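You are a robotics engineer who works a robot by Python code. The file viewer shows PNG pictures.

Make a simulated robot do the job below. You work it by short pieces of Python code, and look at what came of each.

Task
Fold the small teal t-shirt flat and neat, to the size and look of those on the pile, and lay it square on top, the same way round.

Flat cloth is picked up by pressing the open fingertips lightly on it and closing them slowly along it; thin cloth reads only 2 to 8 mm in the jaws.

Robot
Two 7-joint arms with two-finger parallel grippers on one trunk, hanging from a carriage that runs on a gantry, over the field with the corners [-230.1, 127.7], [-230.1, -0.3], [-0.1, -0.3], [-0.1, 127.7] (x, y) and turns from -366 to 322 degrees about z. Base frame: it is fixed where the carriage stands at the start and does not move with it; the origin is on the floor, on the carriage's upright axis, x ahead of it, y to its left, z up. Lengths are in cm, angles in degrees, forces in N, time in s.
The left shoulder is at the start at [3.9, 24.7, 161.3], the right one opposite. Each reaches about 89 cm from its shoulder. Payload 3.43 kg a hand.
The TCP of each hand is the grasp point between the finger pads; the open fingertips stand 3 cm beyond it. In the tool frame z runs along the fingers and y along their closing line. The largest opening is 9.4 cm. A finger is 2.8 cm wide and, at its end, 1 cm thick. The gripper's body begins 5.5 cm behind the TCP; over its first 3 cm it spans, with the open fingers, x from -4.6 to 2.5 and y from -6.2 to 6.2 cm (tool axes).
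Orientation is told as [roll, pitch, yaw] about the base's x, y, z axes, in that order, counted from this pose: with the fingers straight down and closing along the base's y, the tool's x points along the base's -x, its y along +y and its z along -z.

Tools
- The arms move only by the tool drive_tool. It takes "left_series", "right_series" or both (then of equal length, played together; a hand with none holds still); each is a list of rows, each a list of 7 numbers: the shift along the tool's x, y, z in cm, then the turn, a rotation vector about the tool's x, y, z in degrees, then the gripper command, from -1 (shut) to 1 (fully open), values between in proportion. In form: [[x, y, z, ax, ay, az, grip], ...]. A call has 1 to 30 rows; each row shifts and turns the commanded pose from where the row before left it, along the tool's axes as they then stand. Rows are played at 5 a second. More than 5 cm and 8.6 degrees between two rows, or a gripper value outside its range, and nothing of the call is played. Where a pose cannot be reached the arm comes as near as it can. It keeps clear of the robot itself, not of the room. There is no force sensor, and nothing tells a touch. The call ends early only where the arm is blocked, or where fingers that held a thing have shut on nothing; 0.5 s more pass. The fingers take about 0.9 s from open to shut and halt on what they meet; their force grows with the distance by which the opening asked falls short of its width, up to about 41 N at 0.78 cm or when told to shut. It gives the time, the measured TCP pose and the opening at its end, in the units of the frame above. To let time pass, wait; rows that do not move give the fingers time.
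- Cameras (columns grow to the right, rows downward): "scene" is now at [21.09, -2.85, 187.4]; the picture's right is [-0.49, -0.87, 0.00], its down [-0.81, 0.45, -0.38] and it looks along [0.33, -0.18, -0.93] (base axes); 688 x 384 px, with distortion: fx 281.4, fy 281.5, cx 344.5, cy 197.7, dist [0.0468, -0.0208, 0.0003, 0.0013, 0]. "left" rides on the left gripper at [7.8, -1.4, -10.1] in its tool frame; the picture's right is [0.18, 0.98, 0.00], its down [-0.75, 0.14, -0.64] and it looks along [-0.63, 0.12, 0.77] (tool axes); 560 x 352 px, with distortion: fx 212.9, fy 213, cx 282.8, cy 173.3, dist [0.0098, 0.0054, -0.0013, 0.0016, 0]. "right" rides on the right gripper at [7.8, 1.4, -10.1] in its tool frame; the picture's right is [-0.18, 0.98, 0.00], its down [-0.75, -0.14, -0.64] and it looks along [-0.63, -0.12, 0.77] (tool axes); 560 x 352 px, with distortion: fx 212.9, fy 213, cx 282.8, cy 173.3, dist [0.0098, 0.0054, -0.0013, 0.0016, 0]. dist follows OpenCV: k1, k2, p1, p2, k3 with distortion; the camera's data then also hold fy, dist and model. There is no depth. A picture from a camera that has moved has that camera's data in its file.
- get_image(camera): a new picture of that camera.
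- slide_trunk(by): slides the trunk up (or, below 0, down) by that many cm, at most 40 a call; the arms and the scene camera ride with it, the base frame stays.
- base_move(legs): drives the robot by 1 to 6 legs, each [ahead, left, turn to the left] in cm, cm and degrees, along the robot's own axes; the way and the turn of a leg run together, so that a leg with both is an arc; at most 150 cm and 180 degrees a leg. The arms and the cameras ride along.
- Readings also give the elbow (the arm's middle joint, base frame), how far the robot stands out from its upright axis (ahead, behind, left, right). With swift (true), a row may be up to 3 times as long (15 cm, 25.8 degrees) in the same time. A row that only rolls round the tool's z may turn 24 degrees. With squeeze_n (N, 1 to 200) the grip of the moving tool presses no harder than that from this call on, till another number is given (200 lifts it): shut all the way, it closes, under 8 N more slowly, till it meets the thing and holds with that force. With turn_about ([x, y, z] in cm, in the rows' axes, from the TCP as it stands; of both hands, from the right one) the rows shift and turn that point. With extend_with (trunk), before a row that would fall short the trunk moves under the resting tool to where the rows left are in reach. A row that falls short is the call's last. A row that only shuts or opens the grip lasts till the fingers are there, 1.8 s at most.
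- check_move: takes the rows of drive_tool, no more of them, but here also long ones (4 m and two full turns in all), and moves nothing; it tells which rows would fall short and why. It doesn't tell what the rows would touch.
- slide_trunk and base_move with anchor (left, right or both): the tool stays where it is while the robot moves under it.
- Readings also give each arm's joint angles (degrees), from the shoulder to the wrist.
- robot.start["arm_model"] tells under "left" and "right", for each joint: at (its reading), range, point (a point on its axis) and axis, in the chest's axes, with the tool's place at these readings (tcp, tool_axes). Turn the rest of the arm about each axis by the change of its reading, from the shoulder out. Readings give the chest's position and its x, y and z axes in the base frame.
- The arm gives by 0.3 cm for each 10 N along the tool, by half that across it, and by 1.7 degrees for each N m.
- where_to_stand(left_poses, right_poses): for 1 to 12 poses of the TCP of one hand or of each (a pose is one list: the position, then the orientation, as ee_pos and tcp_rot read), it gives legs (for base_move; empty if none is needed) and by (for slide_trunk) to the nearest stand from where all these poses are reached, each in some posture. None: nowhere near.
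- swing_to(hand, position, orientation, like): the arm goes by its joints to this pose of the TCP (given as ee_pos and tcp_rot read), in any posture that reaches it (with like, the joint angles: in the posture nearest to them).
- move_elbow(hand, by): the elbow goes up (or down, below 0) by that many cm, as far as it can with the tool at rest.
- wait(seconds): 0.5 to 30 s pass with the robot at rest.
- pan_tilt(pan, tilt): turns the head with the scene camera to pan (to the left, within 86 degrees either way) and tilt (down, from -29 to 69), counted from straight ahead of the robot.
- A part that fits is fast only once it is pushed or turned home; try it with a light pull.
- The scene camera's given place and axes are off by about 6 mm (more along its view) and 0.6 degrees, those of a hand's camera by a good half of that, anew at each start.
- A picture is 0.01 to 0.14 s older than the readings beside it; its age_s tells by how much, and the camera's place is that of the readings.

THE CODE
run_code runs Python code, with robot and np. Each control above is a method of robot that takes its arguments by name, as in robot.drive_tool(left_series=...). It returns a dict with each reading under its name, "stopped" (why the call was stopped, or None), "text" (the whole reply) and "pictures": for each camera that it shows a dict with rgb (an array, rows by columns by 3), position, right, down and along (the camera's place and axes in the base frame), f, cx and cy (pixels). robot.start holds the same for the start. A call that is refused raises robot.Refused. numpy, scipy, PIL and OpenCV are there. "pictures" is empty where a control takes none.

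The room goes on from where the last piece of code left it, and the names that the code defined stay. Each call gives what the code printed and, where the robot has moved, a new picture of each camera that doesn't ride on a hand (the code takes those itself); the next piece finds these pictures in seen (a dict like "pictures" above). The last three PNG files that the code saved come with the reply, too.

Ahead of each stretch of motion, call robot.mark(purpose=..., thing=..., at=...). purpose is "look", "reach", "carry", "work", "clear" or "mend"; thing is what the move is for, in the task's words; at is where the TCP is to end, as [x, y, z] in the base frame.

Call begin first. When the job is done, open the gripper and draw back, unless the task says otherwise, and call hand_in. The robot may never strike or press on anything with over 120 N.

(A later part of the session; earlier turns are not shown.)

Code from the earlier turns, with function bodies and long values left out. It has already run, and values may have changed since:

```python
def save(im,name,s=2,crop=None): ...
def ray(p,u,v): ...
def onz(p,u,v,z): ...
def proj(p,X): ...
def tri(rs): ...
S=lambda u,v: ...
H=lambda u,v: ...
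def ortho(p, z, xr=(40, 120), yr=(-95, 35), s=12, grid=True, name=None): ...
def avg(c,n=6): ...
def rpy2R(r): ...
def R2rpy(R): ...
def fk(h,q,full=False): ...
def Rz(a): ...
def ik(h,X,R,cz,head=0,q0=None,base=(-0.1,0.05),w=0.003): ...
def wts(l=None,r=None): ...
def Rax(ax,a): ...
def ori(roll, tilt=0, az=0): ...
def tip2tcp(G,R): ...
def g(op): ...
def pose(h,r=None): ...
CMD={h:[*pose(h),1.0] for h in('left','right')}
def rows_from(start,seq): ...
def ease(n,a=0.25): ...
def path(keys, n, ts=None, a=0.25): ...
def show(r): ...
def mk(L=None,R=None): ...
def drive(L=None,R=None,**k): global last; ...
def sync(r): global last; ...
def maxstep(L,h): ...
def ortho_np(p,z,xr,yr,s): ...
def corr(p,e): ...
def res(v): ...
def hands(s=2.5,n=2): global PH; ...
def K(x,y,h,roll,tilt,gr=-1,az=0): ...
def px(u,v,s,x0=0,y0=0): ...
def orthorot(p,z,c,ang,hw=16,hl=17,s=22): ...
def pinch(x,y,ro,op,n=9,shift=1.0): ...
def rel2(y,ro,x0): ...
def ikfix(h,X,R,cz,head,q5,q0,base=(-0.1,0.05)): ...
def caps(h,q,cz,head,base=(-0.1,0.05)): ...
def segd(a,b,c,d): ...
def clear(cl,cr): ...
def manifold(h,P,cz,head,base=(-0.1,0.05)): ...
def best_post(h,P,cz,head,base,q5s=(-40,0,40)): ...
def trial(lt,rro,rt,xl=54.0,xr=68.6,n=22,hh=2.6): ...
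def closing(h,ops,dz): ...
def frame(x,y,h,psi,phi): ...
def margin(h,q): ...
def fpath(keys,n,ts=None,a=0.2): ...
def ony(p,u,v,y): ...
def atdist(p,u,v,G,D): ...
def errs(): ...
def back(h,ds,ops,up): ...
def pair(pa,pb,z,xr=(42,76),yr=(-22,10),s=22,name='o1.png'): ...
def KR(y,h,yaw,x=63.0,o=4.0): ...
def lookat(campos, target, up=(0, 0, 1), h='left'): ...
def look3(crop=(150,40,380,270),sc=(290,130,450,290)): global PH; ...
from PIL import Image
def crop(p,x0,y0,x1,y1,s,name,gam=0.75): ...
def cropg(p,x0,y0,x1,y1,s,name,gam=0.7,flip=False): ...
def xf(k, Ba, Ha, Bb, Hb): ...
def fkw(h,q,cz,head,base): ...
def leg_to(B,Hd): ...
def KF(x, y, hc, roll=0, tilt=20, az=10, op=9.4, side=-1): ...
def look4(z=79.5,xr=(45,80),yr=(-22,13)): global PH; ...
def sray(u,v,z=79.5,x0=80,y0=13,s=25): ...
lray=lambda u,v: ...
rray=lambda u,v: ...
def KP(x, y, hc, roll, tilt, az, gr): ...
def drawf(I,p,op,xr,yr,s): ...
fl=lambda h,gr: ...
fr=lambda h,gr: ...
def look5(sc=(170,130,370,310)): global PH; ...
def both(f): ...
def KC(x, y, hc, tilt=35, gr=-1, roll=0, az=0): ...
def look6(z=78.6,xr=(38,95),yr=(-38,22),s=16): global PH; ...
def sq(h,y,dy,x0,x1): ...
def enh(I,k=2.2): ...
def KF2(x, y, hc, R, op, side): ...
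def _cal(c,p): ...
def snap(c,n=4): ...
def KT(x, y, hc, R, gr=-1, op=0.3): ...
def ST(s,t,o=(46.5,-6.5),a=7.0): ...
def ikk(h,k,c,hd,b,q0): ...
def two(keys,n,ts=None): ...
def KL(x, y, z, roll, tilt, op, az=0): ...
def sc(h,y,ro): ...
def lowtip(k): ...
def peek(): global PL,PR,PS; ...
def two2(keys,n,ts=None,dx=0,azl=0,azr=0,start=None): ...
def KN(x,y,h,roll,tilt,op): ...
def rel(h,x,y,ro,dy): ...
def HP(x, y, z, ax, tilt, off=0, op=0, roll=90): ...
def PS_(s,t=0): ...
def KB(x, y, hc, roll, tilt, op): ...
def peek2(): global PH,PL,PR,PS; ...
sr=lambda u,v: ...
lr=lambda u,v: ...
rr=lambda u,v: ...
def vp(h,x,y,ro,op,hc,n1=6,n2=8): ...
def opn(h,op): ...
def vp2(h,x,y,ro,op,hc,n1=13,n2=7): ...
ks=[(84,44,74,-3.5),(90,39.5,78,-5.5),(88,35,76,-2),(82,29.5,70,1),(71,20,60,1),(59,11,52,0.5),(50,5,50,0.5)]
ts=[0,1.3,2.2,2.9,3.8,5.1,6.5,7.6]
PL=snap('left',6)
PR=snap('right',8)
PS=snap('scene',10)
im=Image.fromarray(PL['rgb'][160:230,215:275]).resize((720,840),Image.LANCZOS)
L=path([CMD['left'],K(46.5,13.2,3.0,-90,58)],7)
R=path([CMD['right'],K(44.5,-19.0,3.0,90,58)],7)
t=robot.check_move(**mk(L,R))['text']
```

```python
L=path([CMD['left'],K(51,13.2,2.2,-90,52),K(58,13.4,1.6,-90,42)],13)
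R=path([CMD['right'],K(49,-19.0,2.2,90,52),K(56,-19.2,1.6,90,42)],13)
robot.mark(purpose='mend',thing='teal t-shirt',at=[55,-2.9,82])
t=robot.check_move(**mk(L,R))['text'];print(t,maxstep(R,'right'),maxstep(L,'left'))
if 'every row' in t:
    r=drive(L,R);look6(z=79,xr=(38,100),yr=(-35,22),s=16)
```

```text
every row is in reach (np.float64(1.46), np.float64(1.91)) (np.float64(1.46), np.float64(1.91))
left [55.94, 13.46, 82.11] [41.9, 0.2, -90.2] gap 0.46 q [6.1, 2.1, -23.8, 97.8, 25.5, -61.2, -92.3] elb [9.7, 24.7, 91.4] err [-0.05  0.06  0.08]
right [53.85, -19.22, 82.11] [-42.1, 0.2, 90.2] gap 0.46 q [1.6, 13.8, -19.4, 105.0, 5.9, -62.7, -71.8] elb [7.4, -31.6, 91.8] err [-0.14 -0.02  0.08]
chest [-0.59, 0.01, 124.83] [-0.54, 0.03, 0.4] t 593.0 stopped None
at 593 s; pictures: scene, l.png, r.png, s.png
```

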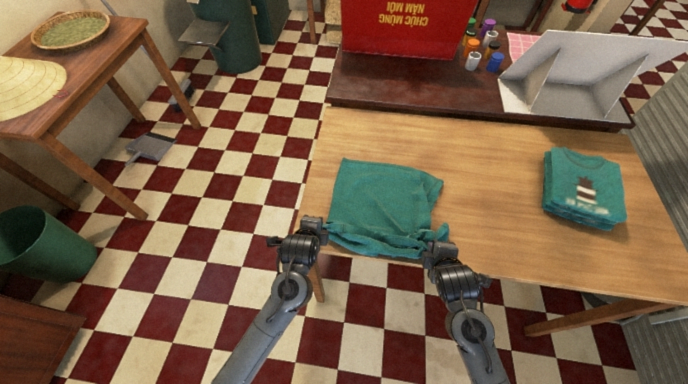

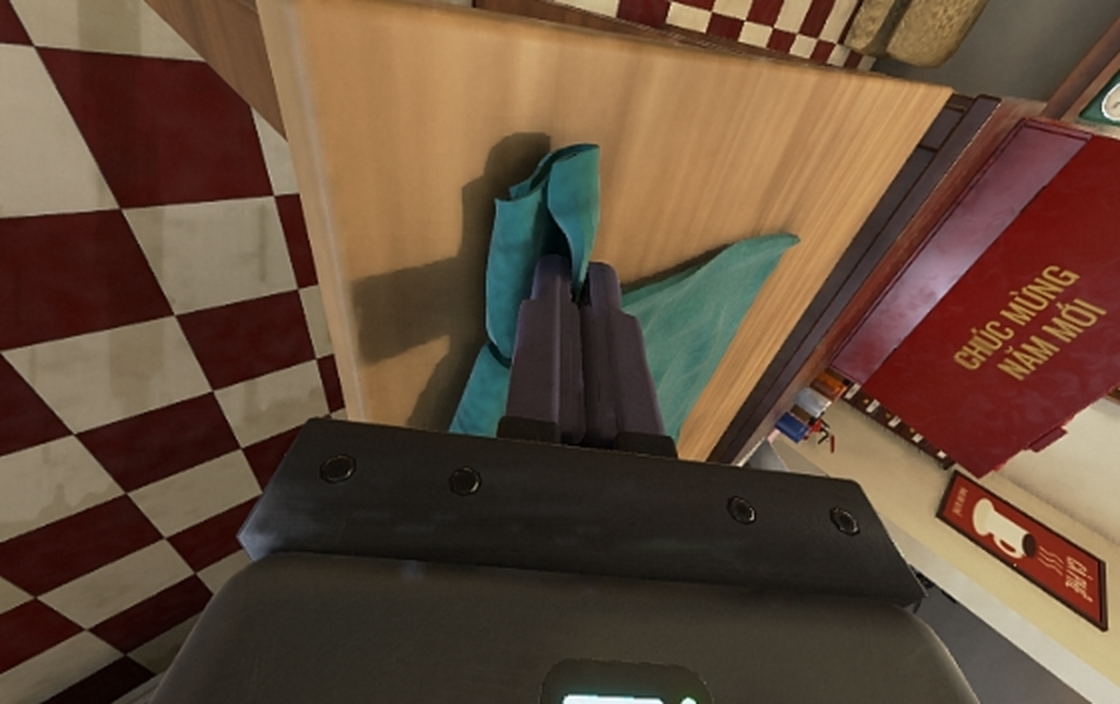

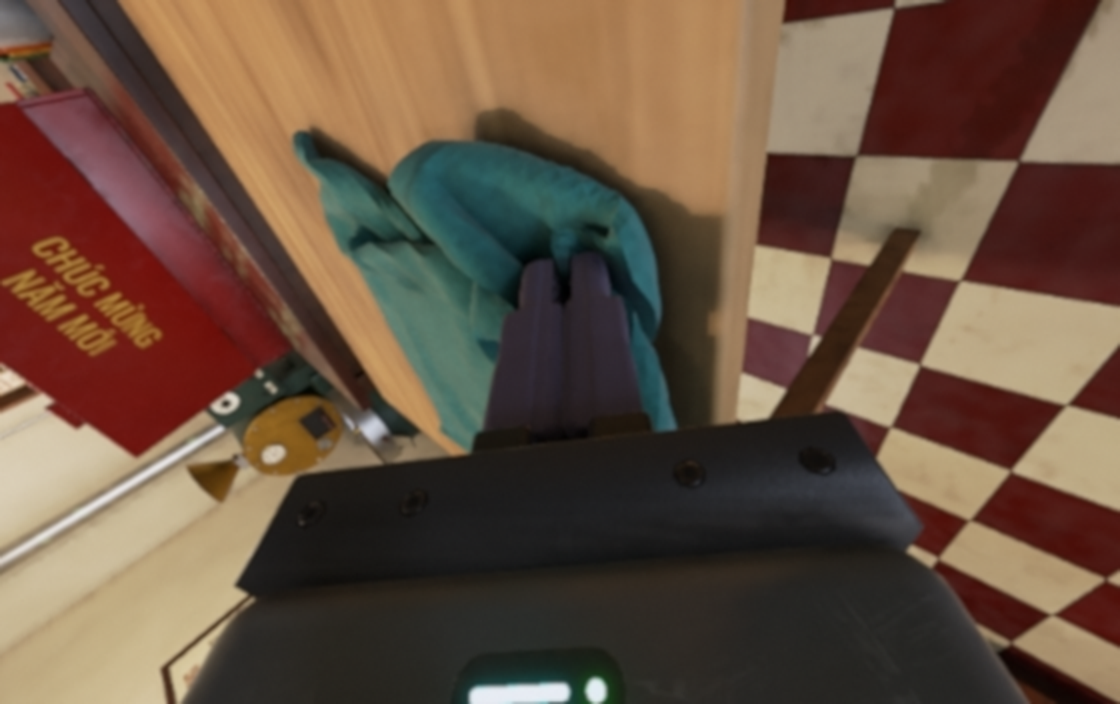

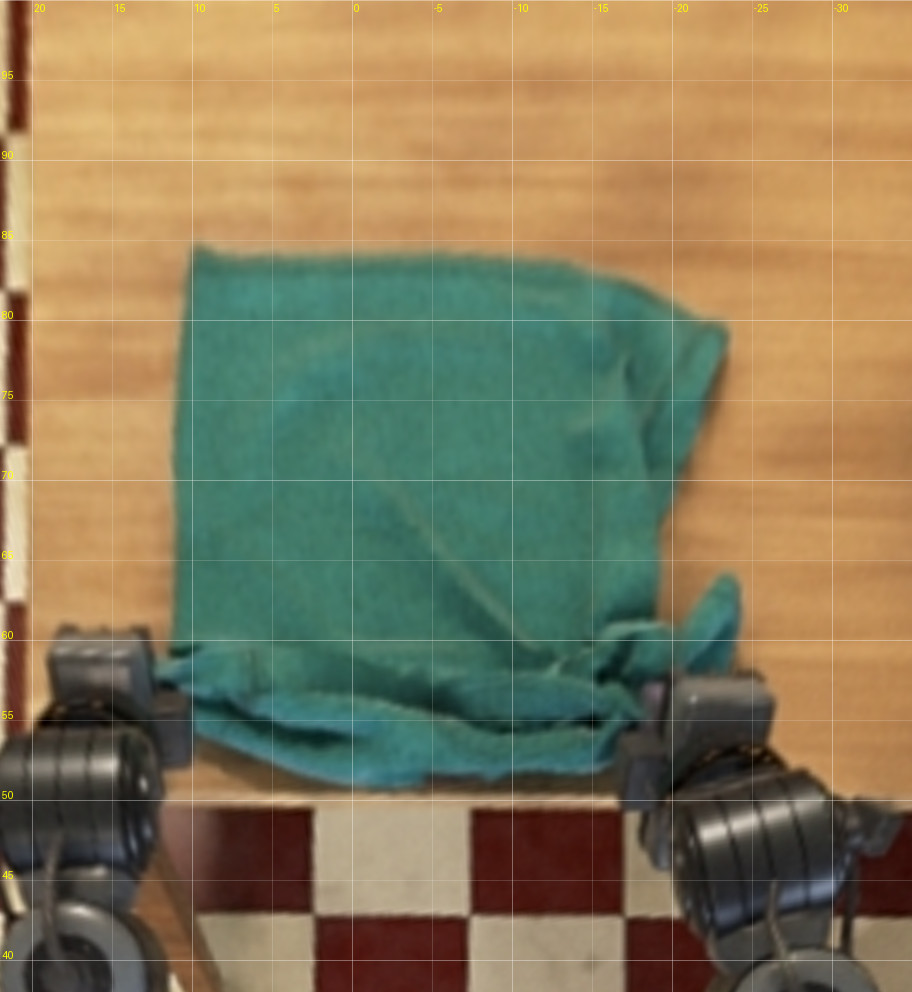

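```python
L=path([CMD['left'],K(53,13.3,3.0,-90,50),K(47.5,13.0,2.2,-90,58)],11)
R=path([CMD['right'],K(51,-19.2,3.0,90,50),K(45.5,-19.0,2.2,90,58)],11)
robot.mark(purpose='mend',thing='teal t-shirt',at=[44,-3,82])
t=robot.check_move(**mk(L,R))['text'];print(t,maxstep(R,'right'),maxstep(L,'left'))
if 'every row' in t:
    r=drive(L,R)
    r=robot.slide_trunk(by=-18,anchor='both');sync(r);show(r)
    look6(z=79,xr=(36,98),yr=(-35,22),s=16)
```

```text
every row is in reach (np.float64(1.35), np.float64(1.79)) (np.float64(1.35), np.float64(1.79))
left [44.93, 13.02, 82.02] [57.9, -0.1, -90.0] gap 0.46 q [-13.1, 11.9, -35.2, 113.3, 38.1, -37.8, -92.3] elb [-1.8, 29.8, 91.6] err [-0.03  0.02  0.03]
right [42.95, -19.11, 82.06] [-57.8, -0.1, 90.4] gap 0.46 q [-17.2, 25.3, -32.2, 119.0, 32.6, -39.0, -79.5] elb [-3.2, -37.6, 94.1] err [-0.01 -0.11  0.07]
chest [-0.58, 0.01, 124.83] [-0.54, 0.03, 0.4] t 595.9 stopped None
left [44.94, 13.04, 82.16] [58.0, -0.1, -90.0] gap 0.46 q [-1.2, -5.8, -37.7, 134.3, 79.1, -55.0, -149.6] elb [5.1, 19.3, 73.4] err [0. 0. 0.]
right [42.99, -19.05, 82.1] [-57.8, -0.1, 90.3] gap 0.46 q [-3.6, 9.9, -34.6, 141.7, 76.0, -63.8, -138.4] elb [4.0, -28.7, 73.2] err [0. 0. 0.]
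chest [-0.58, 0.02, 106.95] [-0.54, 0.04, 0.4] t 599.5 stopped None
at 600 s; pictures: scene, l.png, r.png, s.png
```

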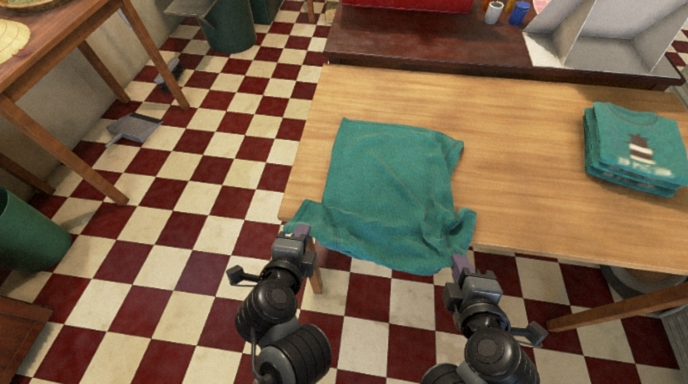

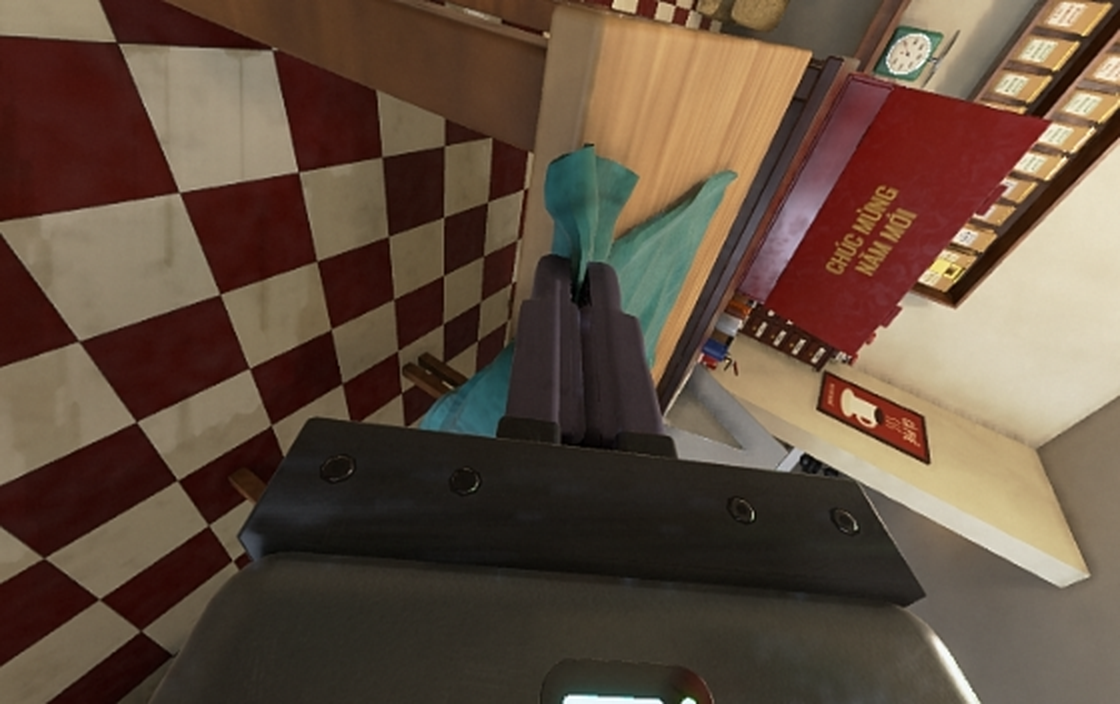

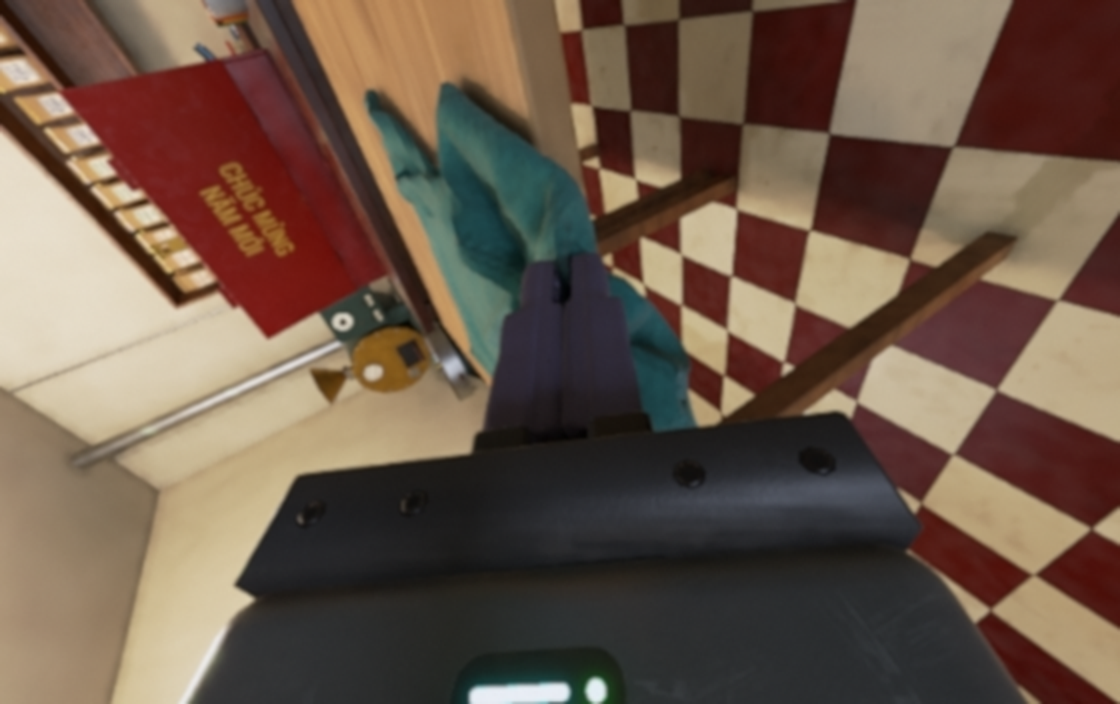

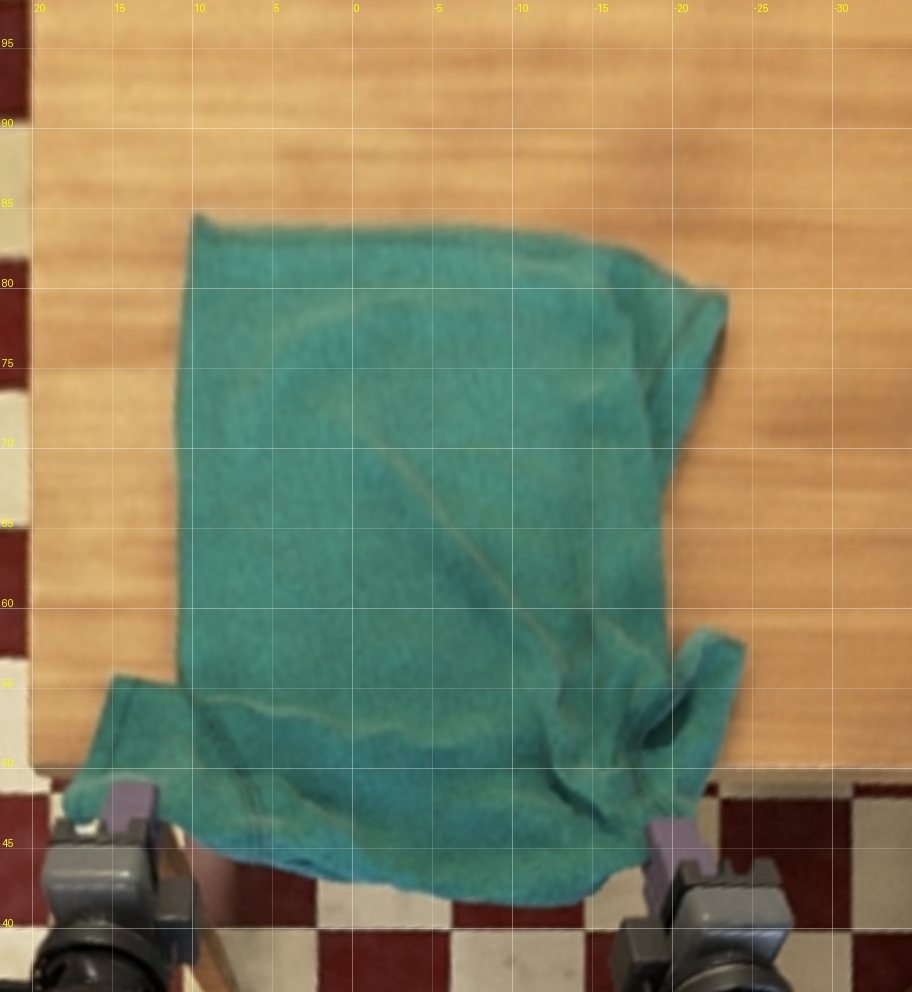

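```python
def opn(h,op,d=(0,0,0.5)): X,Rr,_=CMD[h];return (X+np.array(d),Rr,g(op))
L=path([CMD['left'],opn('left',4,(-0.3,0,0.8)),K(46.5,13.5,8,-90,56,g(5)),KB(62,11,9,-90,50,8),KB(75.5,8.3,3.5,-90,50,9),KB(76.5,8.2,-0.15,-90,50,9)],22,[0,1,2,3.8,5.3,6.1])
L2=path([L[-1],KB(87,8.8,-0.15,-90,58,9)],7)
robot.mark(purpose='mend',thing='left side of the teal t-shirt',at=list(map(float,L[-1][0].round(1))))
t=robot.check_move(**mk(L+L2,None))['text'];print(t,maxstep(L,'left'))
if 'every row' in t:
    r=drive(L,None);look6(z=79,xr=(36,98),yr=(-35,22),s=16)
```

```text
left hand would fall short: row 6, 7, 8, 9, 10, 11, 12, 13 (row 6: the arm would meet the robot's body; short by 1.1 cm and 1.0 degrees; the last pose is in reach with the trunk moved by -5.0 cm; with extend_with the robot looks for a place from which the rows are in reach) (np.float64(4.89), np.float64(1.15))
at 600 s; pictures: scene
```

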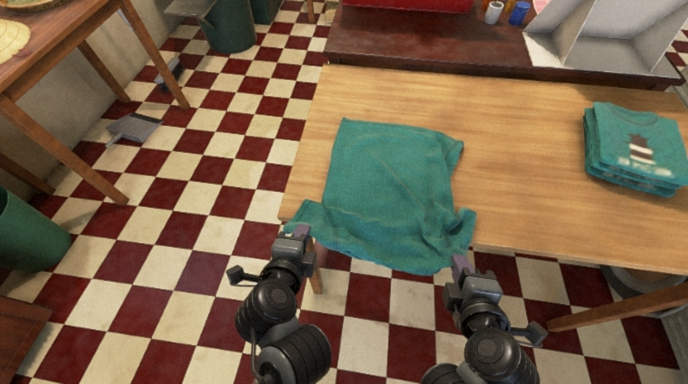

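```python
def tr(keys,ts,n=23):
    L=path([CMD['left'],opn('left',4,(-0.3,0,0.8))]+keys+[KB(75.5,8.3,3.5,-90,50,9),KB(76.5,8.2,-0.15,-90,50,9)],n,ts)
    L2=path([L[-1],KB(87,8.8,-0.15,-90,58,9)],6)
    return L,robot.check_move(**mk(L+L2,None))['text'][:230],maxstep(L,'left')
ts=[0,1,1.9,3.8,5.4,6.1]
for name,keys in dict(a=[K(46.5,14.5,6,-90,68,g(5)),KB(62,13,6,-90,62,8)],b=[K(47,18,6,-90,62,g(5)),KB(62,17,6,-90,56,8)],c=[K(47,14,6,-90,60,g(5),-15),KB(62,12,6,-90,54,8)],d=[K(47,15,5.5,-100,66,g(5),-12),K(64,13,8,-100,62,g(8),-12)]).items():
    L,t,m=tr(keys,ts);print(name,t,m)
```

```text
a left hand would fall short: row 29 (row 29: the arm is stretched; short by 0.8 cm and 1.0 degrees; the last pose is in reach with the trunk moved by -5.0 cm; with extend_with the robot looks for a place from which the rows are in  (np.float64(4.2), np.float64(3.65))
b left hand would fall short: row 9, 10, 11, 12, 13, 14, 15, 16, 17, 18 (row 9: the arm would meet the robot's body; short by 0.4 cm and 0.0 degrees; the last pose is in reach with the trunk moved by -5.0 cm; with extend_with the ro (np.float64(4.4), np.float64(1.46))
c left hand would fall short: row 29 (row 29: the arm is stretched; short by 0.8 cm and 1.0 degrees; the last pose is in reach with the trunk moved by -5.0 cm; with extend_with the robot looks for a place from which the rows are in  (np.float64(4.23), np.float64(5.4))
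d left hand would fall short: row 29 (row 29: the arm is stretched; short by 0.8 cm and 1.0 degrees; the last pose is in reach with the trunk moved by -5.0 cm; with extend_with the robot looks for a place from which the rows are in  (np.float64(4.17), np.float64(5.02))
at 600 s; pictures: scene
```

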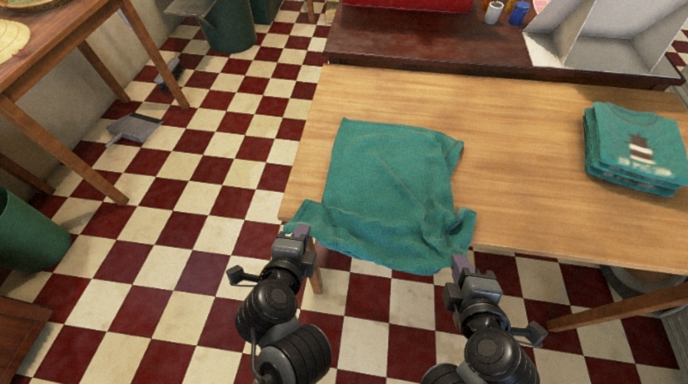

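```python
L,t,m=tr([K(47,14,6.5,-90,60,g(5),-15),KB(62,12,6,-90,54,8)],ts)
t=robot.check_move(**mk(L,None))['text'];print(t)
robot.mark(purpose='mend',thing='left side of the teal t-shirt',at=list(map(float,L[-1][0].round(1))))
if 'every row' in t:
    r=drive(L,None);look6(z=79,xr=(36,98),yr=(-35,22),s=16)
```

```text
left hand would fall short: row 8 (row 8: the arm would meet the robot's body; short by 0.5 cm and 2.0 degrees; another posture of the arm reaches the last pose; with extend_with the robot looks for a place from which the rows are in reach)
at 600 s; pictures: scene
```

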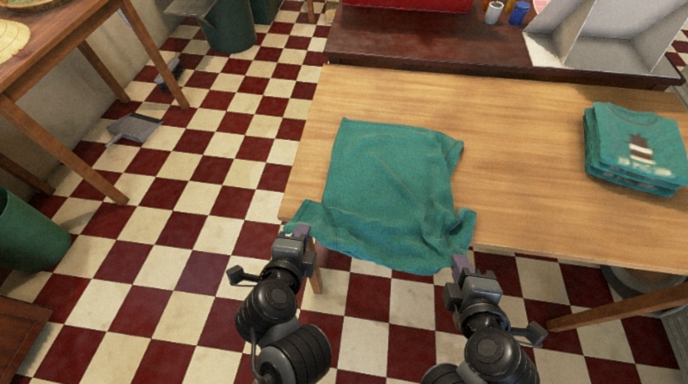

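```python
L,t,m=tr([K(47,15,5.8,-100,66,g(5),-14),K(64,13,8.5,-100,62,g(8),-12)],ts)
t=robot.check_move(**mk(L,None))['text'];print(t,m)
robot.mark(purpose='mend',thing='left side of the teal t-shirt',at=list(map(float,L[-1][0].round(1))))
if 'every row' in t:
    r=drive(L,None);look6(z=79,xr=(36,98),yr=(-35,22),s=16)
```

```text
every row is in reach (np.float64(4.17), np.float64(5.45))
left [77.75, 8.21, 84.34] [49.9, 0.0, -89.9] gap 8.85 q [51.2, 0.2, -29.4, 63.0, -2.2, -64.0, -58.7] elb [31.4, 23.3, 87.8] err [0.01 0.01 0.15]
right [42.93, -19.05, 82.05] [-57.7, -0.1, 90.3] gap 0.46 q [-3.5, 9.6, -34.6, 141.9, 76.8, -63.7, -139.4] elb [4.0, -28.5, 73.1] err [-0.06  0.   -0.05]
chest [-0.56, 0.03, 106.89] [-0.55, 0.04, 0.4] t 605.9 stopped None
at 606 s; pictures: scene, l.png, r.png, s.png
```

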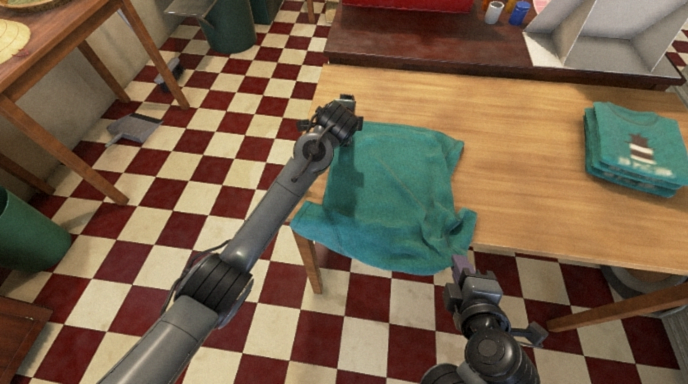

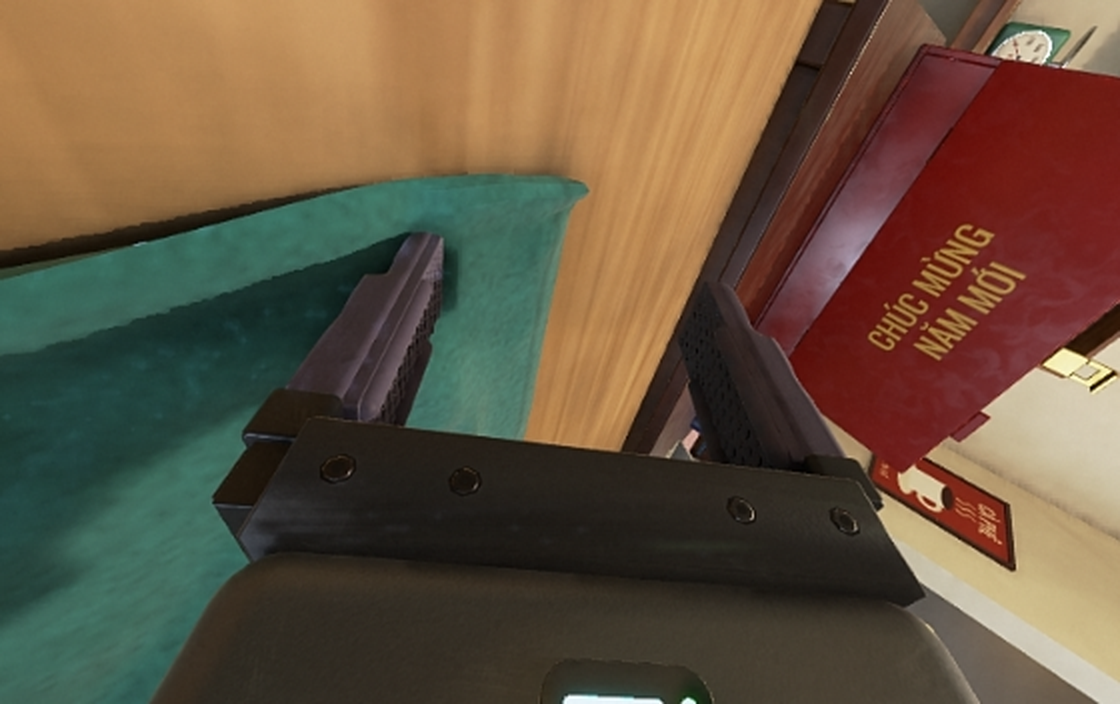

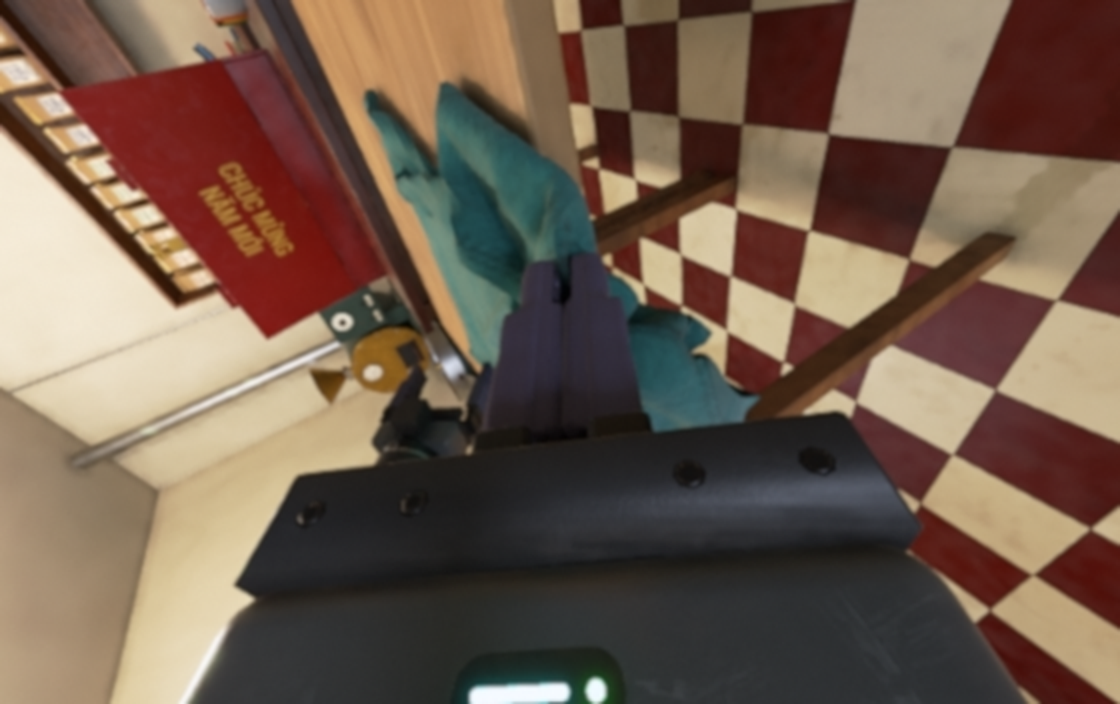

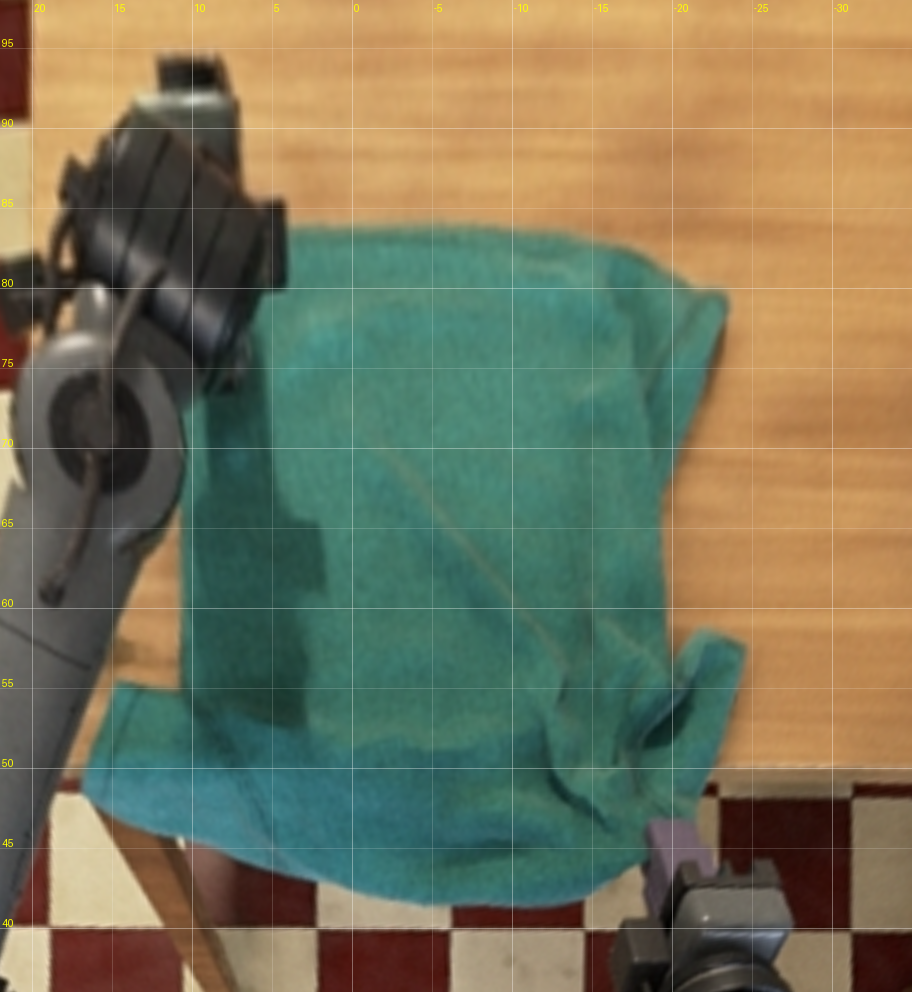

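```python
def trr(keys,ts,n=23):
    R=path([CMD['right'],opn('right',4,(-0.3,0,0.8))]+keys+[KB(77,-21.6,4,90,50,9),KB(77.8,-21.7,-0.12,90,50,9)],n,ts)
    return R,robot.check_move(**mk(None,R))['text'][:230],maxstep(R,'right')
for keys in ([K(45.5,-20,7,100,66,g(5),14),K(64,-22,10,100,62,g(8),12)],[K(46,-20,7,105,70,g(5),20),K(64,-22,10,102,64,g(8),14)]):
    R,t,m=trr(keys,ts);print(t,m)
    if 'every row' in t: break
robot.mark(purpose='mend',thing='right hem corner of the teal t-shirt',at=list(map(float,R[-1][0].round(1))))
if 'every row' in t and m[0]<5:
    r=drive(None,R);look6(z=79,xr=(36,98),yr=(-35,22),s=16)
```

```text
right hand would fall short: row 6, 7, 8 (row 6: joint 4 at its end (1 is at the shoulder); short by 0.4 cm and 2.0 degrees; another posture of the arm reaches the last pose; with extend_with the robot looks for a place from which (np.float64(4.39), np.float64(5.39))
right hand would fall short: row 6, 7, 8 (row 6: joint 4 at its end (1 is at the shoulder); short by 0.4 cm and 3.0 degrees; another posture of the arm reaches the last pose; with extend_with the robot looks for a place from which (np.float64(4.4), np.float64(7.94))
at 606 s; pictures: scene
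```

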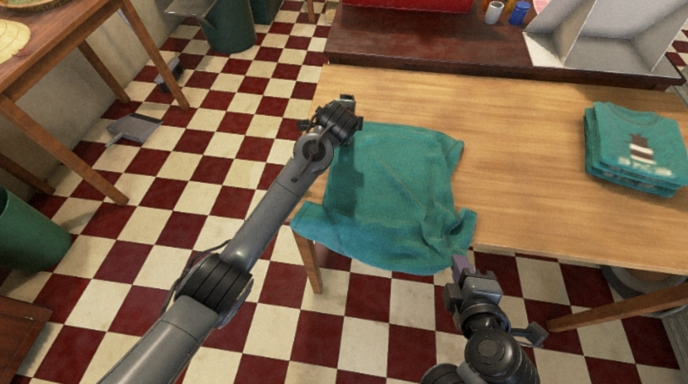

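```python
def trr(keys,ts,n=23):
    R=path([CMD['right'],opn('right',5.5,(-0.1,0,0.3))]+keys+[KB(77,-21.6,4,90,50,9),KB(77.8,-21.7,-0.12,90,50,9)],n,ts)
    return R,robot.check_move(**mk(None,R))['text'][:230],maxstep(R,'right')
for keys in ([K(48.3,-20,7.5,98,62,g(6),12),K(64,-22,10.5,100,62,g(8),12)],[K(49,-19,7.5,100,62,g(6),16),K(64,-21,10.5,102,64,g(8),14)],[K(49,-19,7.5,92,58,g(6),8),K(64,-21,10.5,96,60,g(8),10)]):
    R,t,m=trr(keys,[0,1.2,2.3,4,5.5,6.2]);print(t,m)
    if 'every row' in t: break
if 'every row' in t and m[0]<5:
    r=drive(None,R);look6(z=79,xr=(36,98),yr=(-35,22),s=16)
```

```text
right hand would fall short: row 8, 9 (row 8: joint 4 at its end (1 is at the shoulder); short by 1.9 cm and 3.0 degrees; another posture of the arm reaches the last pose; with extend_with the robot looks for a place from which th (np.float64(4.71), np.float64(3.62))
right hand would fall short: row 8, 9 (row 8: joint 4 at its end (1 is at the shoulder); short by 2.1 cm and 4.0 degrees; another posture of the arm reaches the last pose; with extend_with the robot looks for a place from which th (np.float64(4.7), np.float64(4.34))
right hand would fall short: row 8, 9, 10 (row 8: the arm would meet the robot's body; short by 1.0 cm and 1.0 degrees; another posture of the arm reaches the last pose; with extend_with the robot looks for a place from which the  (np.float64(4.69), np.float64(2.9))
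at 606 s; pictures: scene
```

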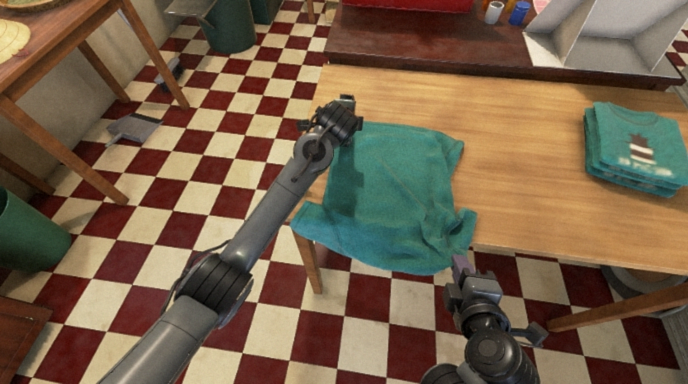

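```python
ok=[]
for y1,t1,az1,x1 in [(-16,56,20,48),(-23,56,18,48.5),(-20,50,20,48),(-15,64,14,48),(-25,62,10,49),(-20,44,25,47.5),(-19,56,25,49)]:
    keys=[K(x1,y1,6.3,90+az1*0.6,t1,g(6),az1),K(64,-21,9.5,100,58,g(8),14)]
    R,t,m=trr(keys,[0,1.2,2.5,4.2,5.7,6.4],26);print((y1,t1,az1,x1),t[:110],m)
    if 'every row' in t and m[0]<5 and m[1]<8.5: ok.append((R,(y1,t1,az1,x1)))
```

```text
(-16, 56, 20, 48) right hand would fall short: row 15, 16, 17, 18, 19, 20, 22, 23, 24, 25, 26 (row 15: the arm would meet the ro (np.float64(4.25), np.float64(3.94))
(-23, 56, 18, 48.5) right hand would fall short: row 8, 9, 10, 11 (row 8: the arm would meet the robot's body; short by 0.5 cm and (np.float64(4.26), np.float64(3.54))
(-20, 50, 20, 48) right hand would fall short: row 15, 16, 18, 19, 20, 22, 23, 24, 25, 26 (row 15: the arm would meet the robot' (np.float64(4.25), np.float64(4.23))
(-15, 64, 14, 48) every row is in reach (np.float64(4.24), np.float64(3.16))
(-25, 62, 10, 49) every row is in reach (np.float64(4.26), np.float64(2.95))
(-20, 44, 25, 47.5) right hand would fall short: row 8, 9, 10, 11 (row 8: joint 4, 5 at its end (1 is at the shoulder); short by 0 (np.float64(4.25), np.float64(5.67))
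(-19, 56, 25, 49) right hand would fall short: row 8, 9, 10, 11 (row 8: the arm would meet the robot's body; short by 0.3 cm and (np.float64(4.27), np.float64(4.93))
at 606 s; pictures: scene
```

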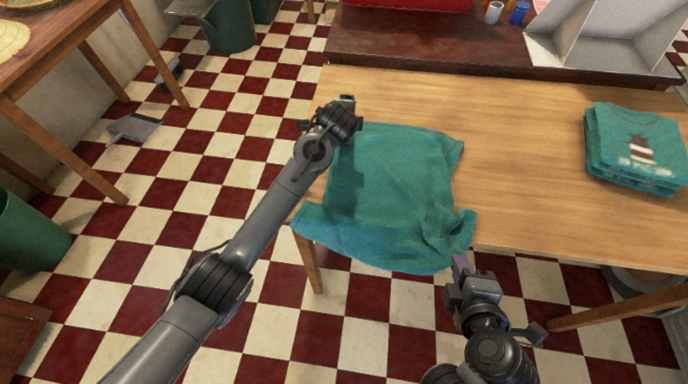

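```python
R=ok[1][0]
r=drive(None,R);look6(z=79,xr=(36,98),yr=(-35,22),s=16)
```

```text
left [77.8, 8.18, 84.33] [49.9, -0.1, -89.9] gap 8.85 q [51.2, 0.2, -29.4, 63.0, -2.2, -64.0, -58.7] elb [31.5, 23.3, 87.8] err [ 0.06 -0.02  0.14]
right [79.03, -21.83, 84.38] [-50.2, 0.3, 90.0] gap 9.01 q [55.3, 18.9, -31.0, 63.8, -32.7, -54.0, -31.7] elb [31.8, -34.0, 90.5] err [-0.01 -0.13  0.16]
chest [-0.54, 0.02, 106.9] [-0.55, 0.04, 0.4] t 613.1 stopped None
at 613 s; pictures: scene, l.png, r.png, s.png
```

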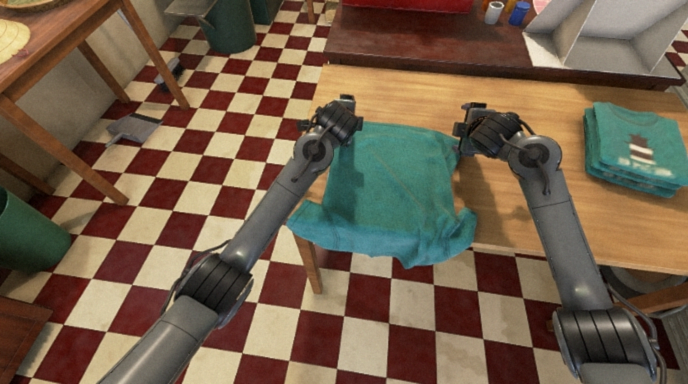

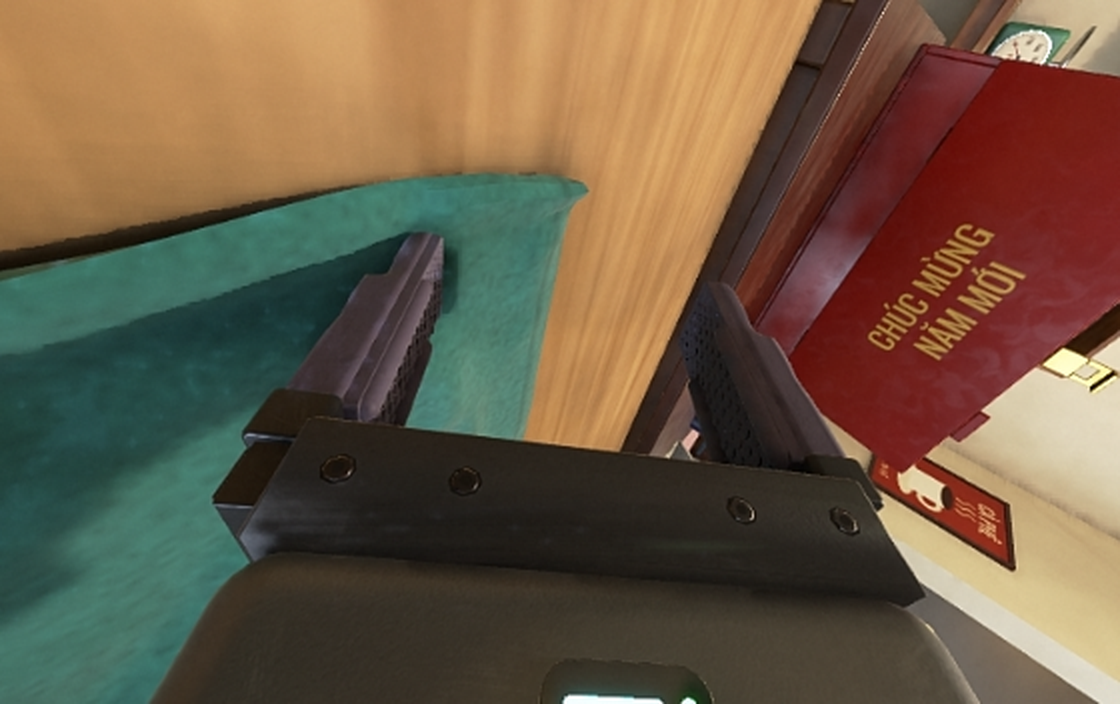

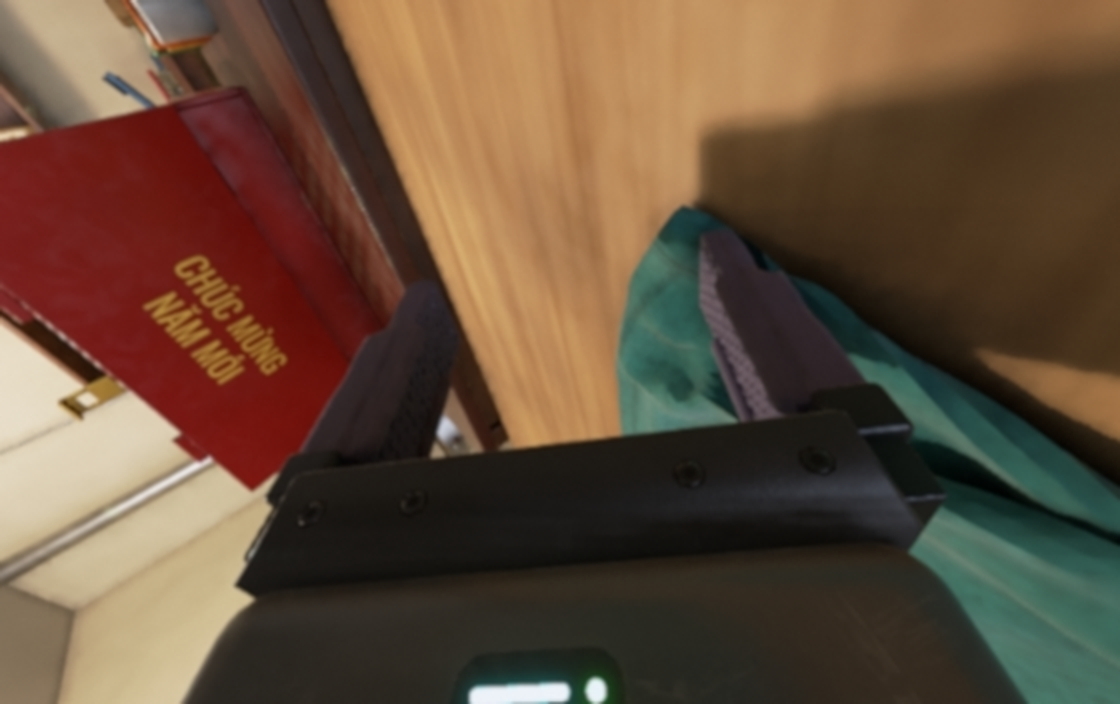

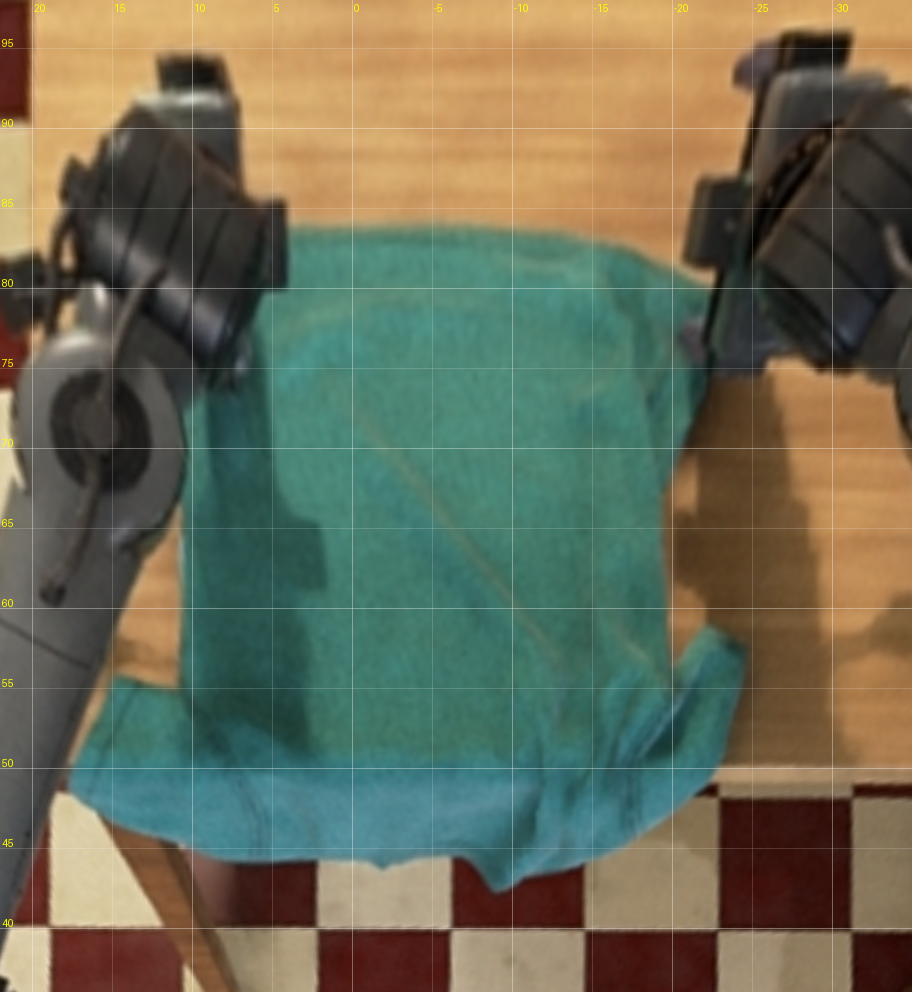

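```python
L=path([CMD['left'],KB(80.3,8.3,-0.12,-90,53,9),KB(85.3,8.5,-0.12,-90,58,9)],14,[0,1,2.2])
R=path([CMD['right'],KB(83.8,-23.2,-0.1,90,54,9),KB(89.2,-23.5,-0.1,90,60,9)],14,[0,1,2.2])
robot.mark(purpose='mend',thing='teal t-shirt',at=list(map(float,R[-1][0].round(1))))
t=robot.check_move(**mk(L,R))['text'];print(t)
if 'every row' in t:
    r=drive(L,R);look6(z=79,xr=(38,100),yr=(-35,22),s=16)
```

```text
every row is in reach
left [85.64, 8.42, 84.43] [57.5, 0.1, -90.1] gap 8.85 q [66.3, -6.0, -31.7, 29.5, 0.4, -40.0, -58.3] elb [35.1, 19.6, 95.7] err [-0.03 -0.08  0.1 ]
right [89.1, -23.65, 84.49] [-60.1, 0.1, 89.6] gap 9.04 q [73.8, -0.4, -3.1, 11.0, 0.1, -24.8, -86.7] elb [36.9, -24.1, 100.3] err [-0.25 -0.15  0.13]
chest [-0.55, 0.01, 106.77] [-0.54, 0.04, 0.4] t 616.4 stopped None
at 616 s; pictures: scene, l.png, r.png, s.png
```

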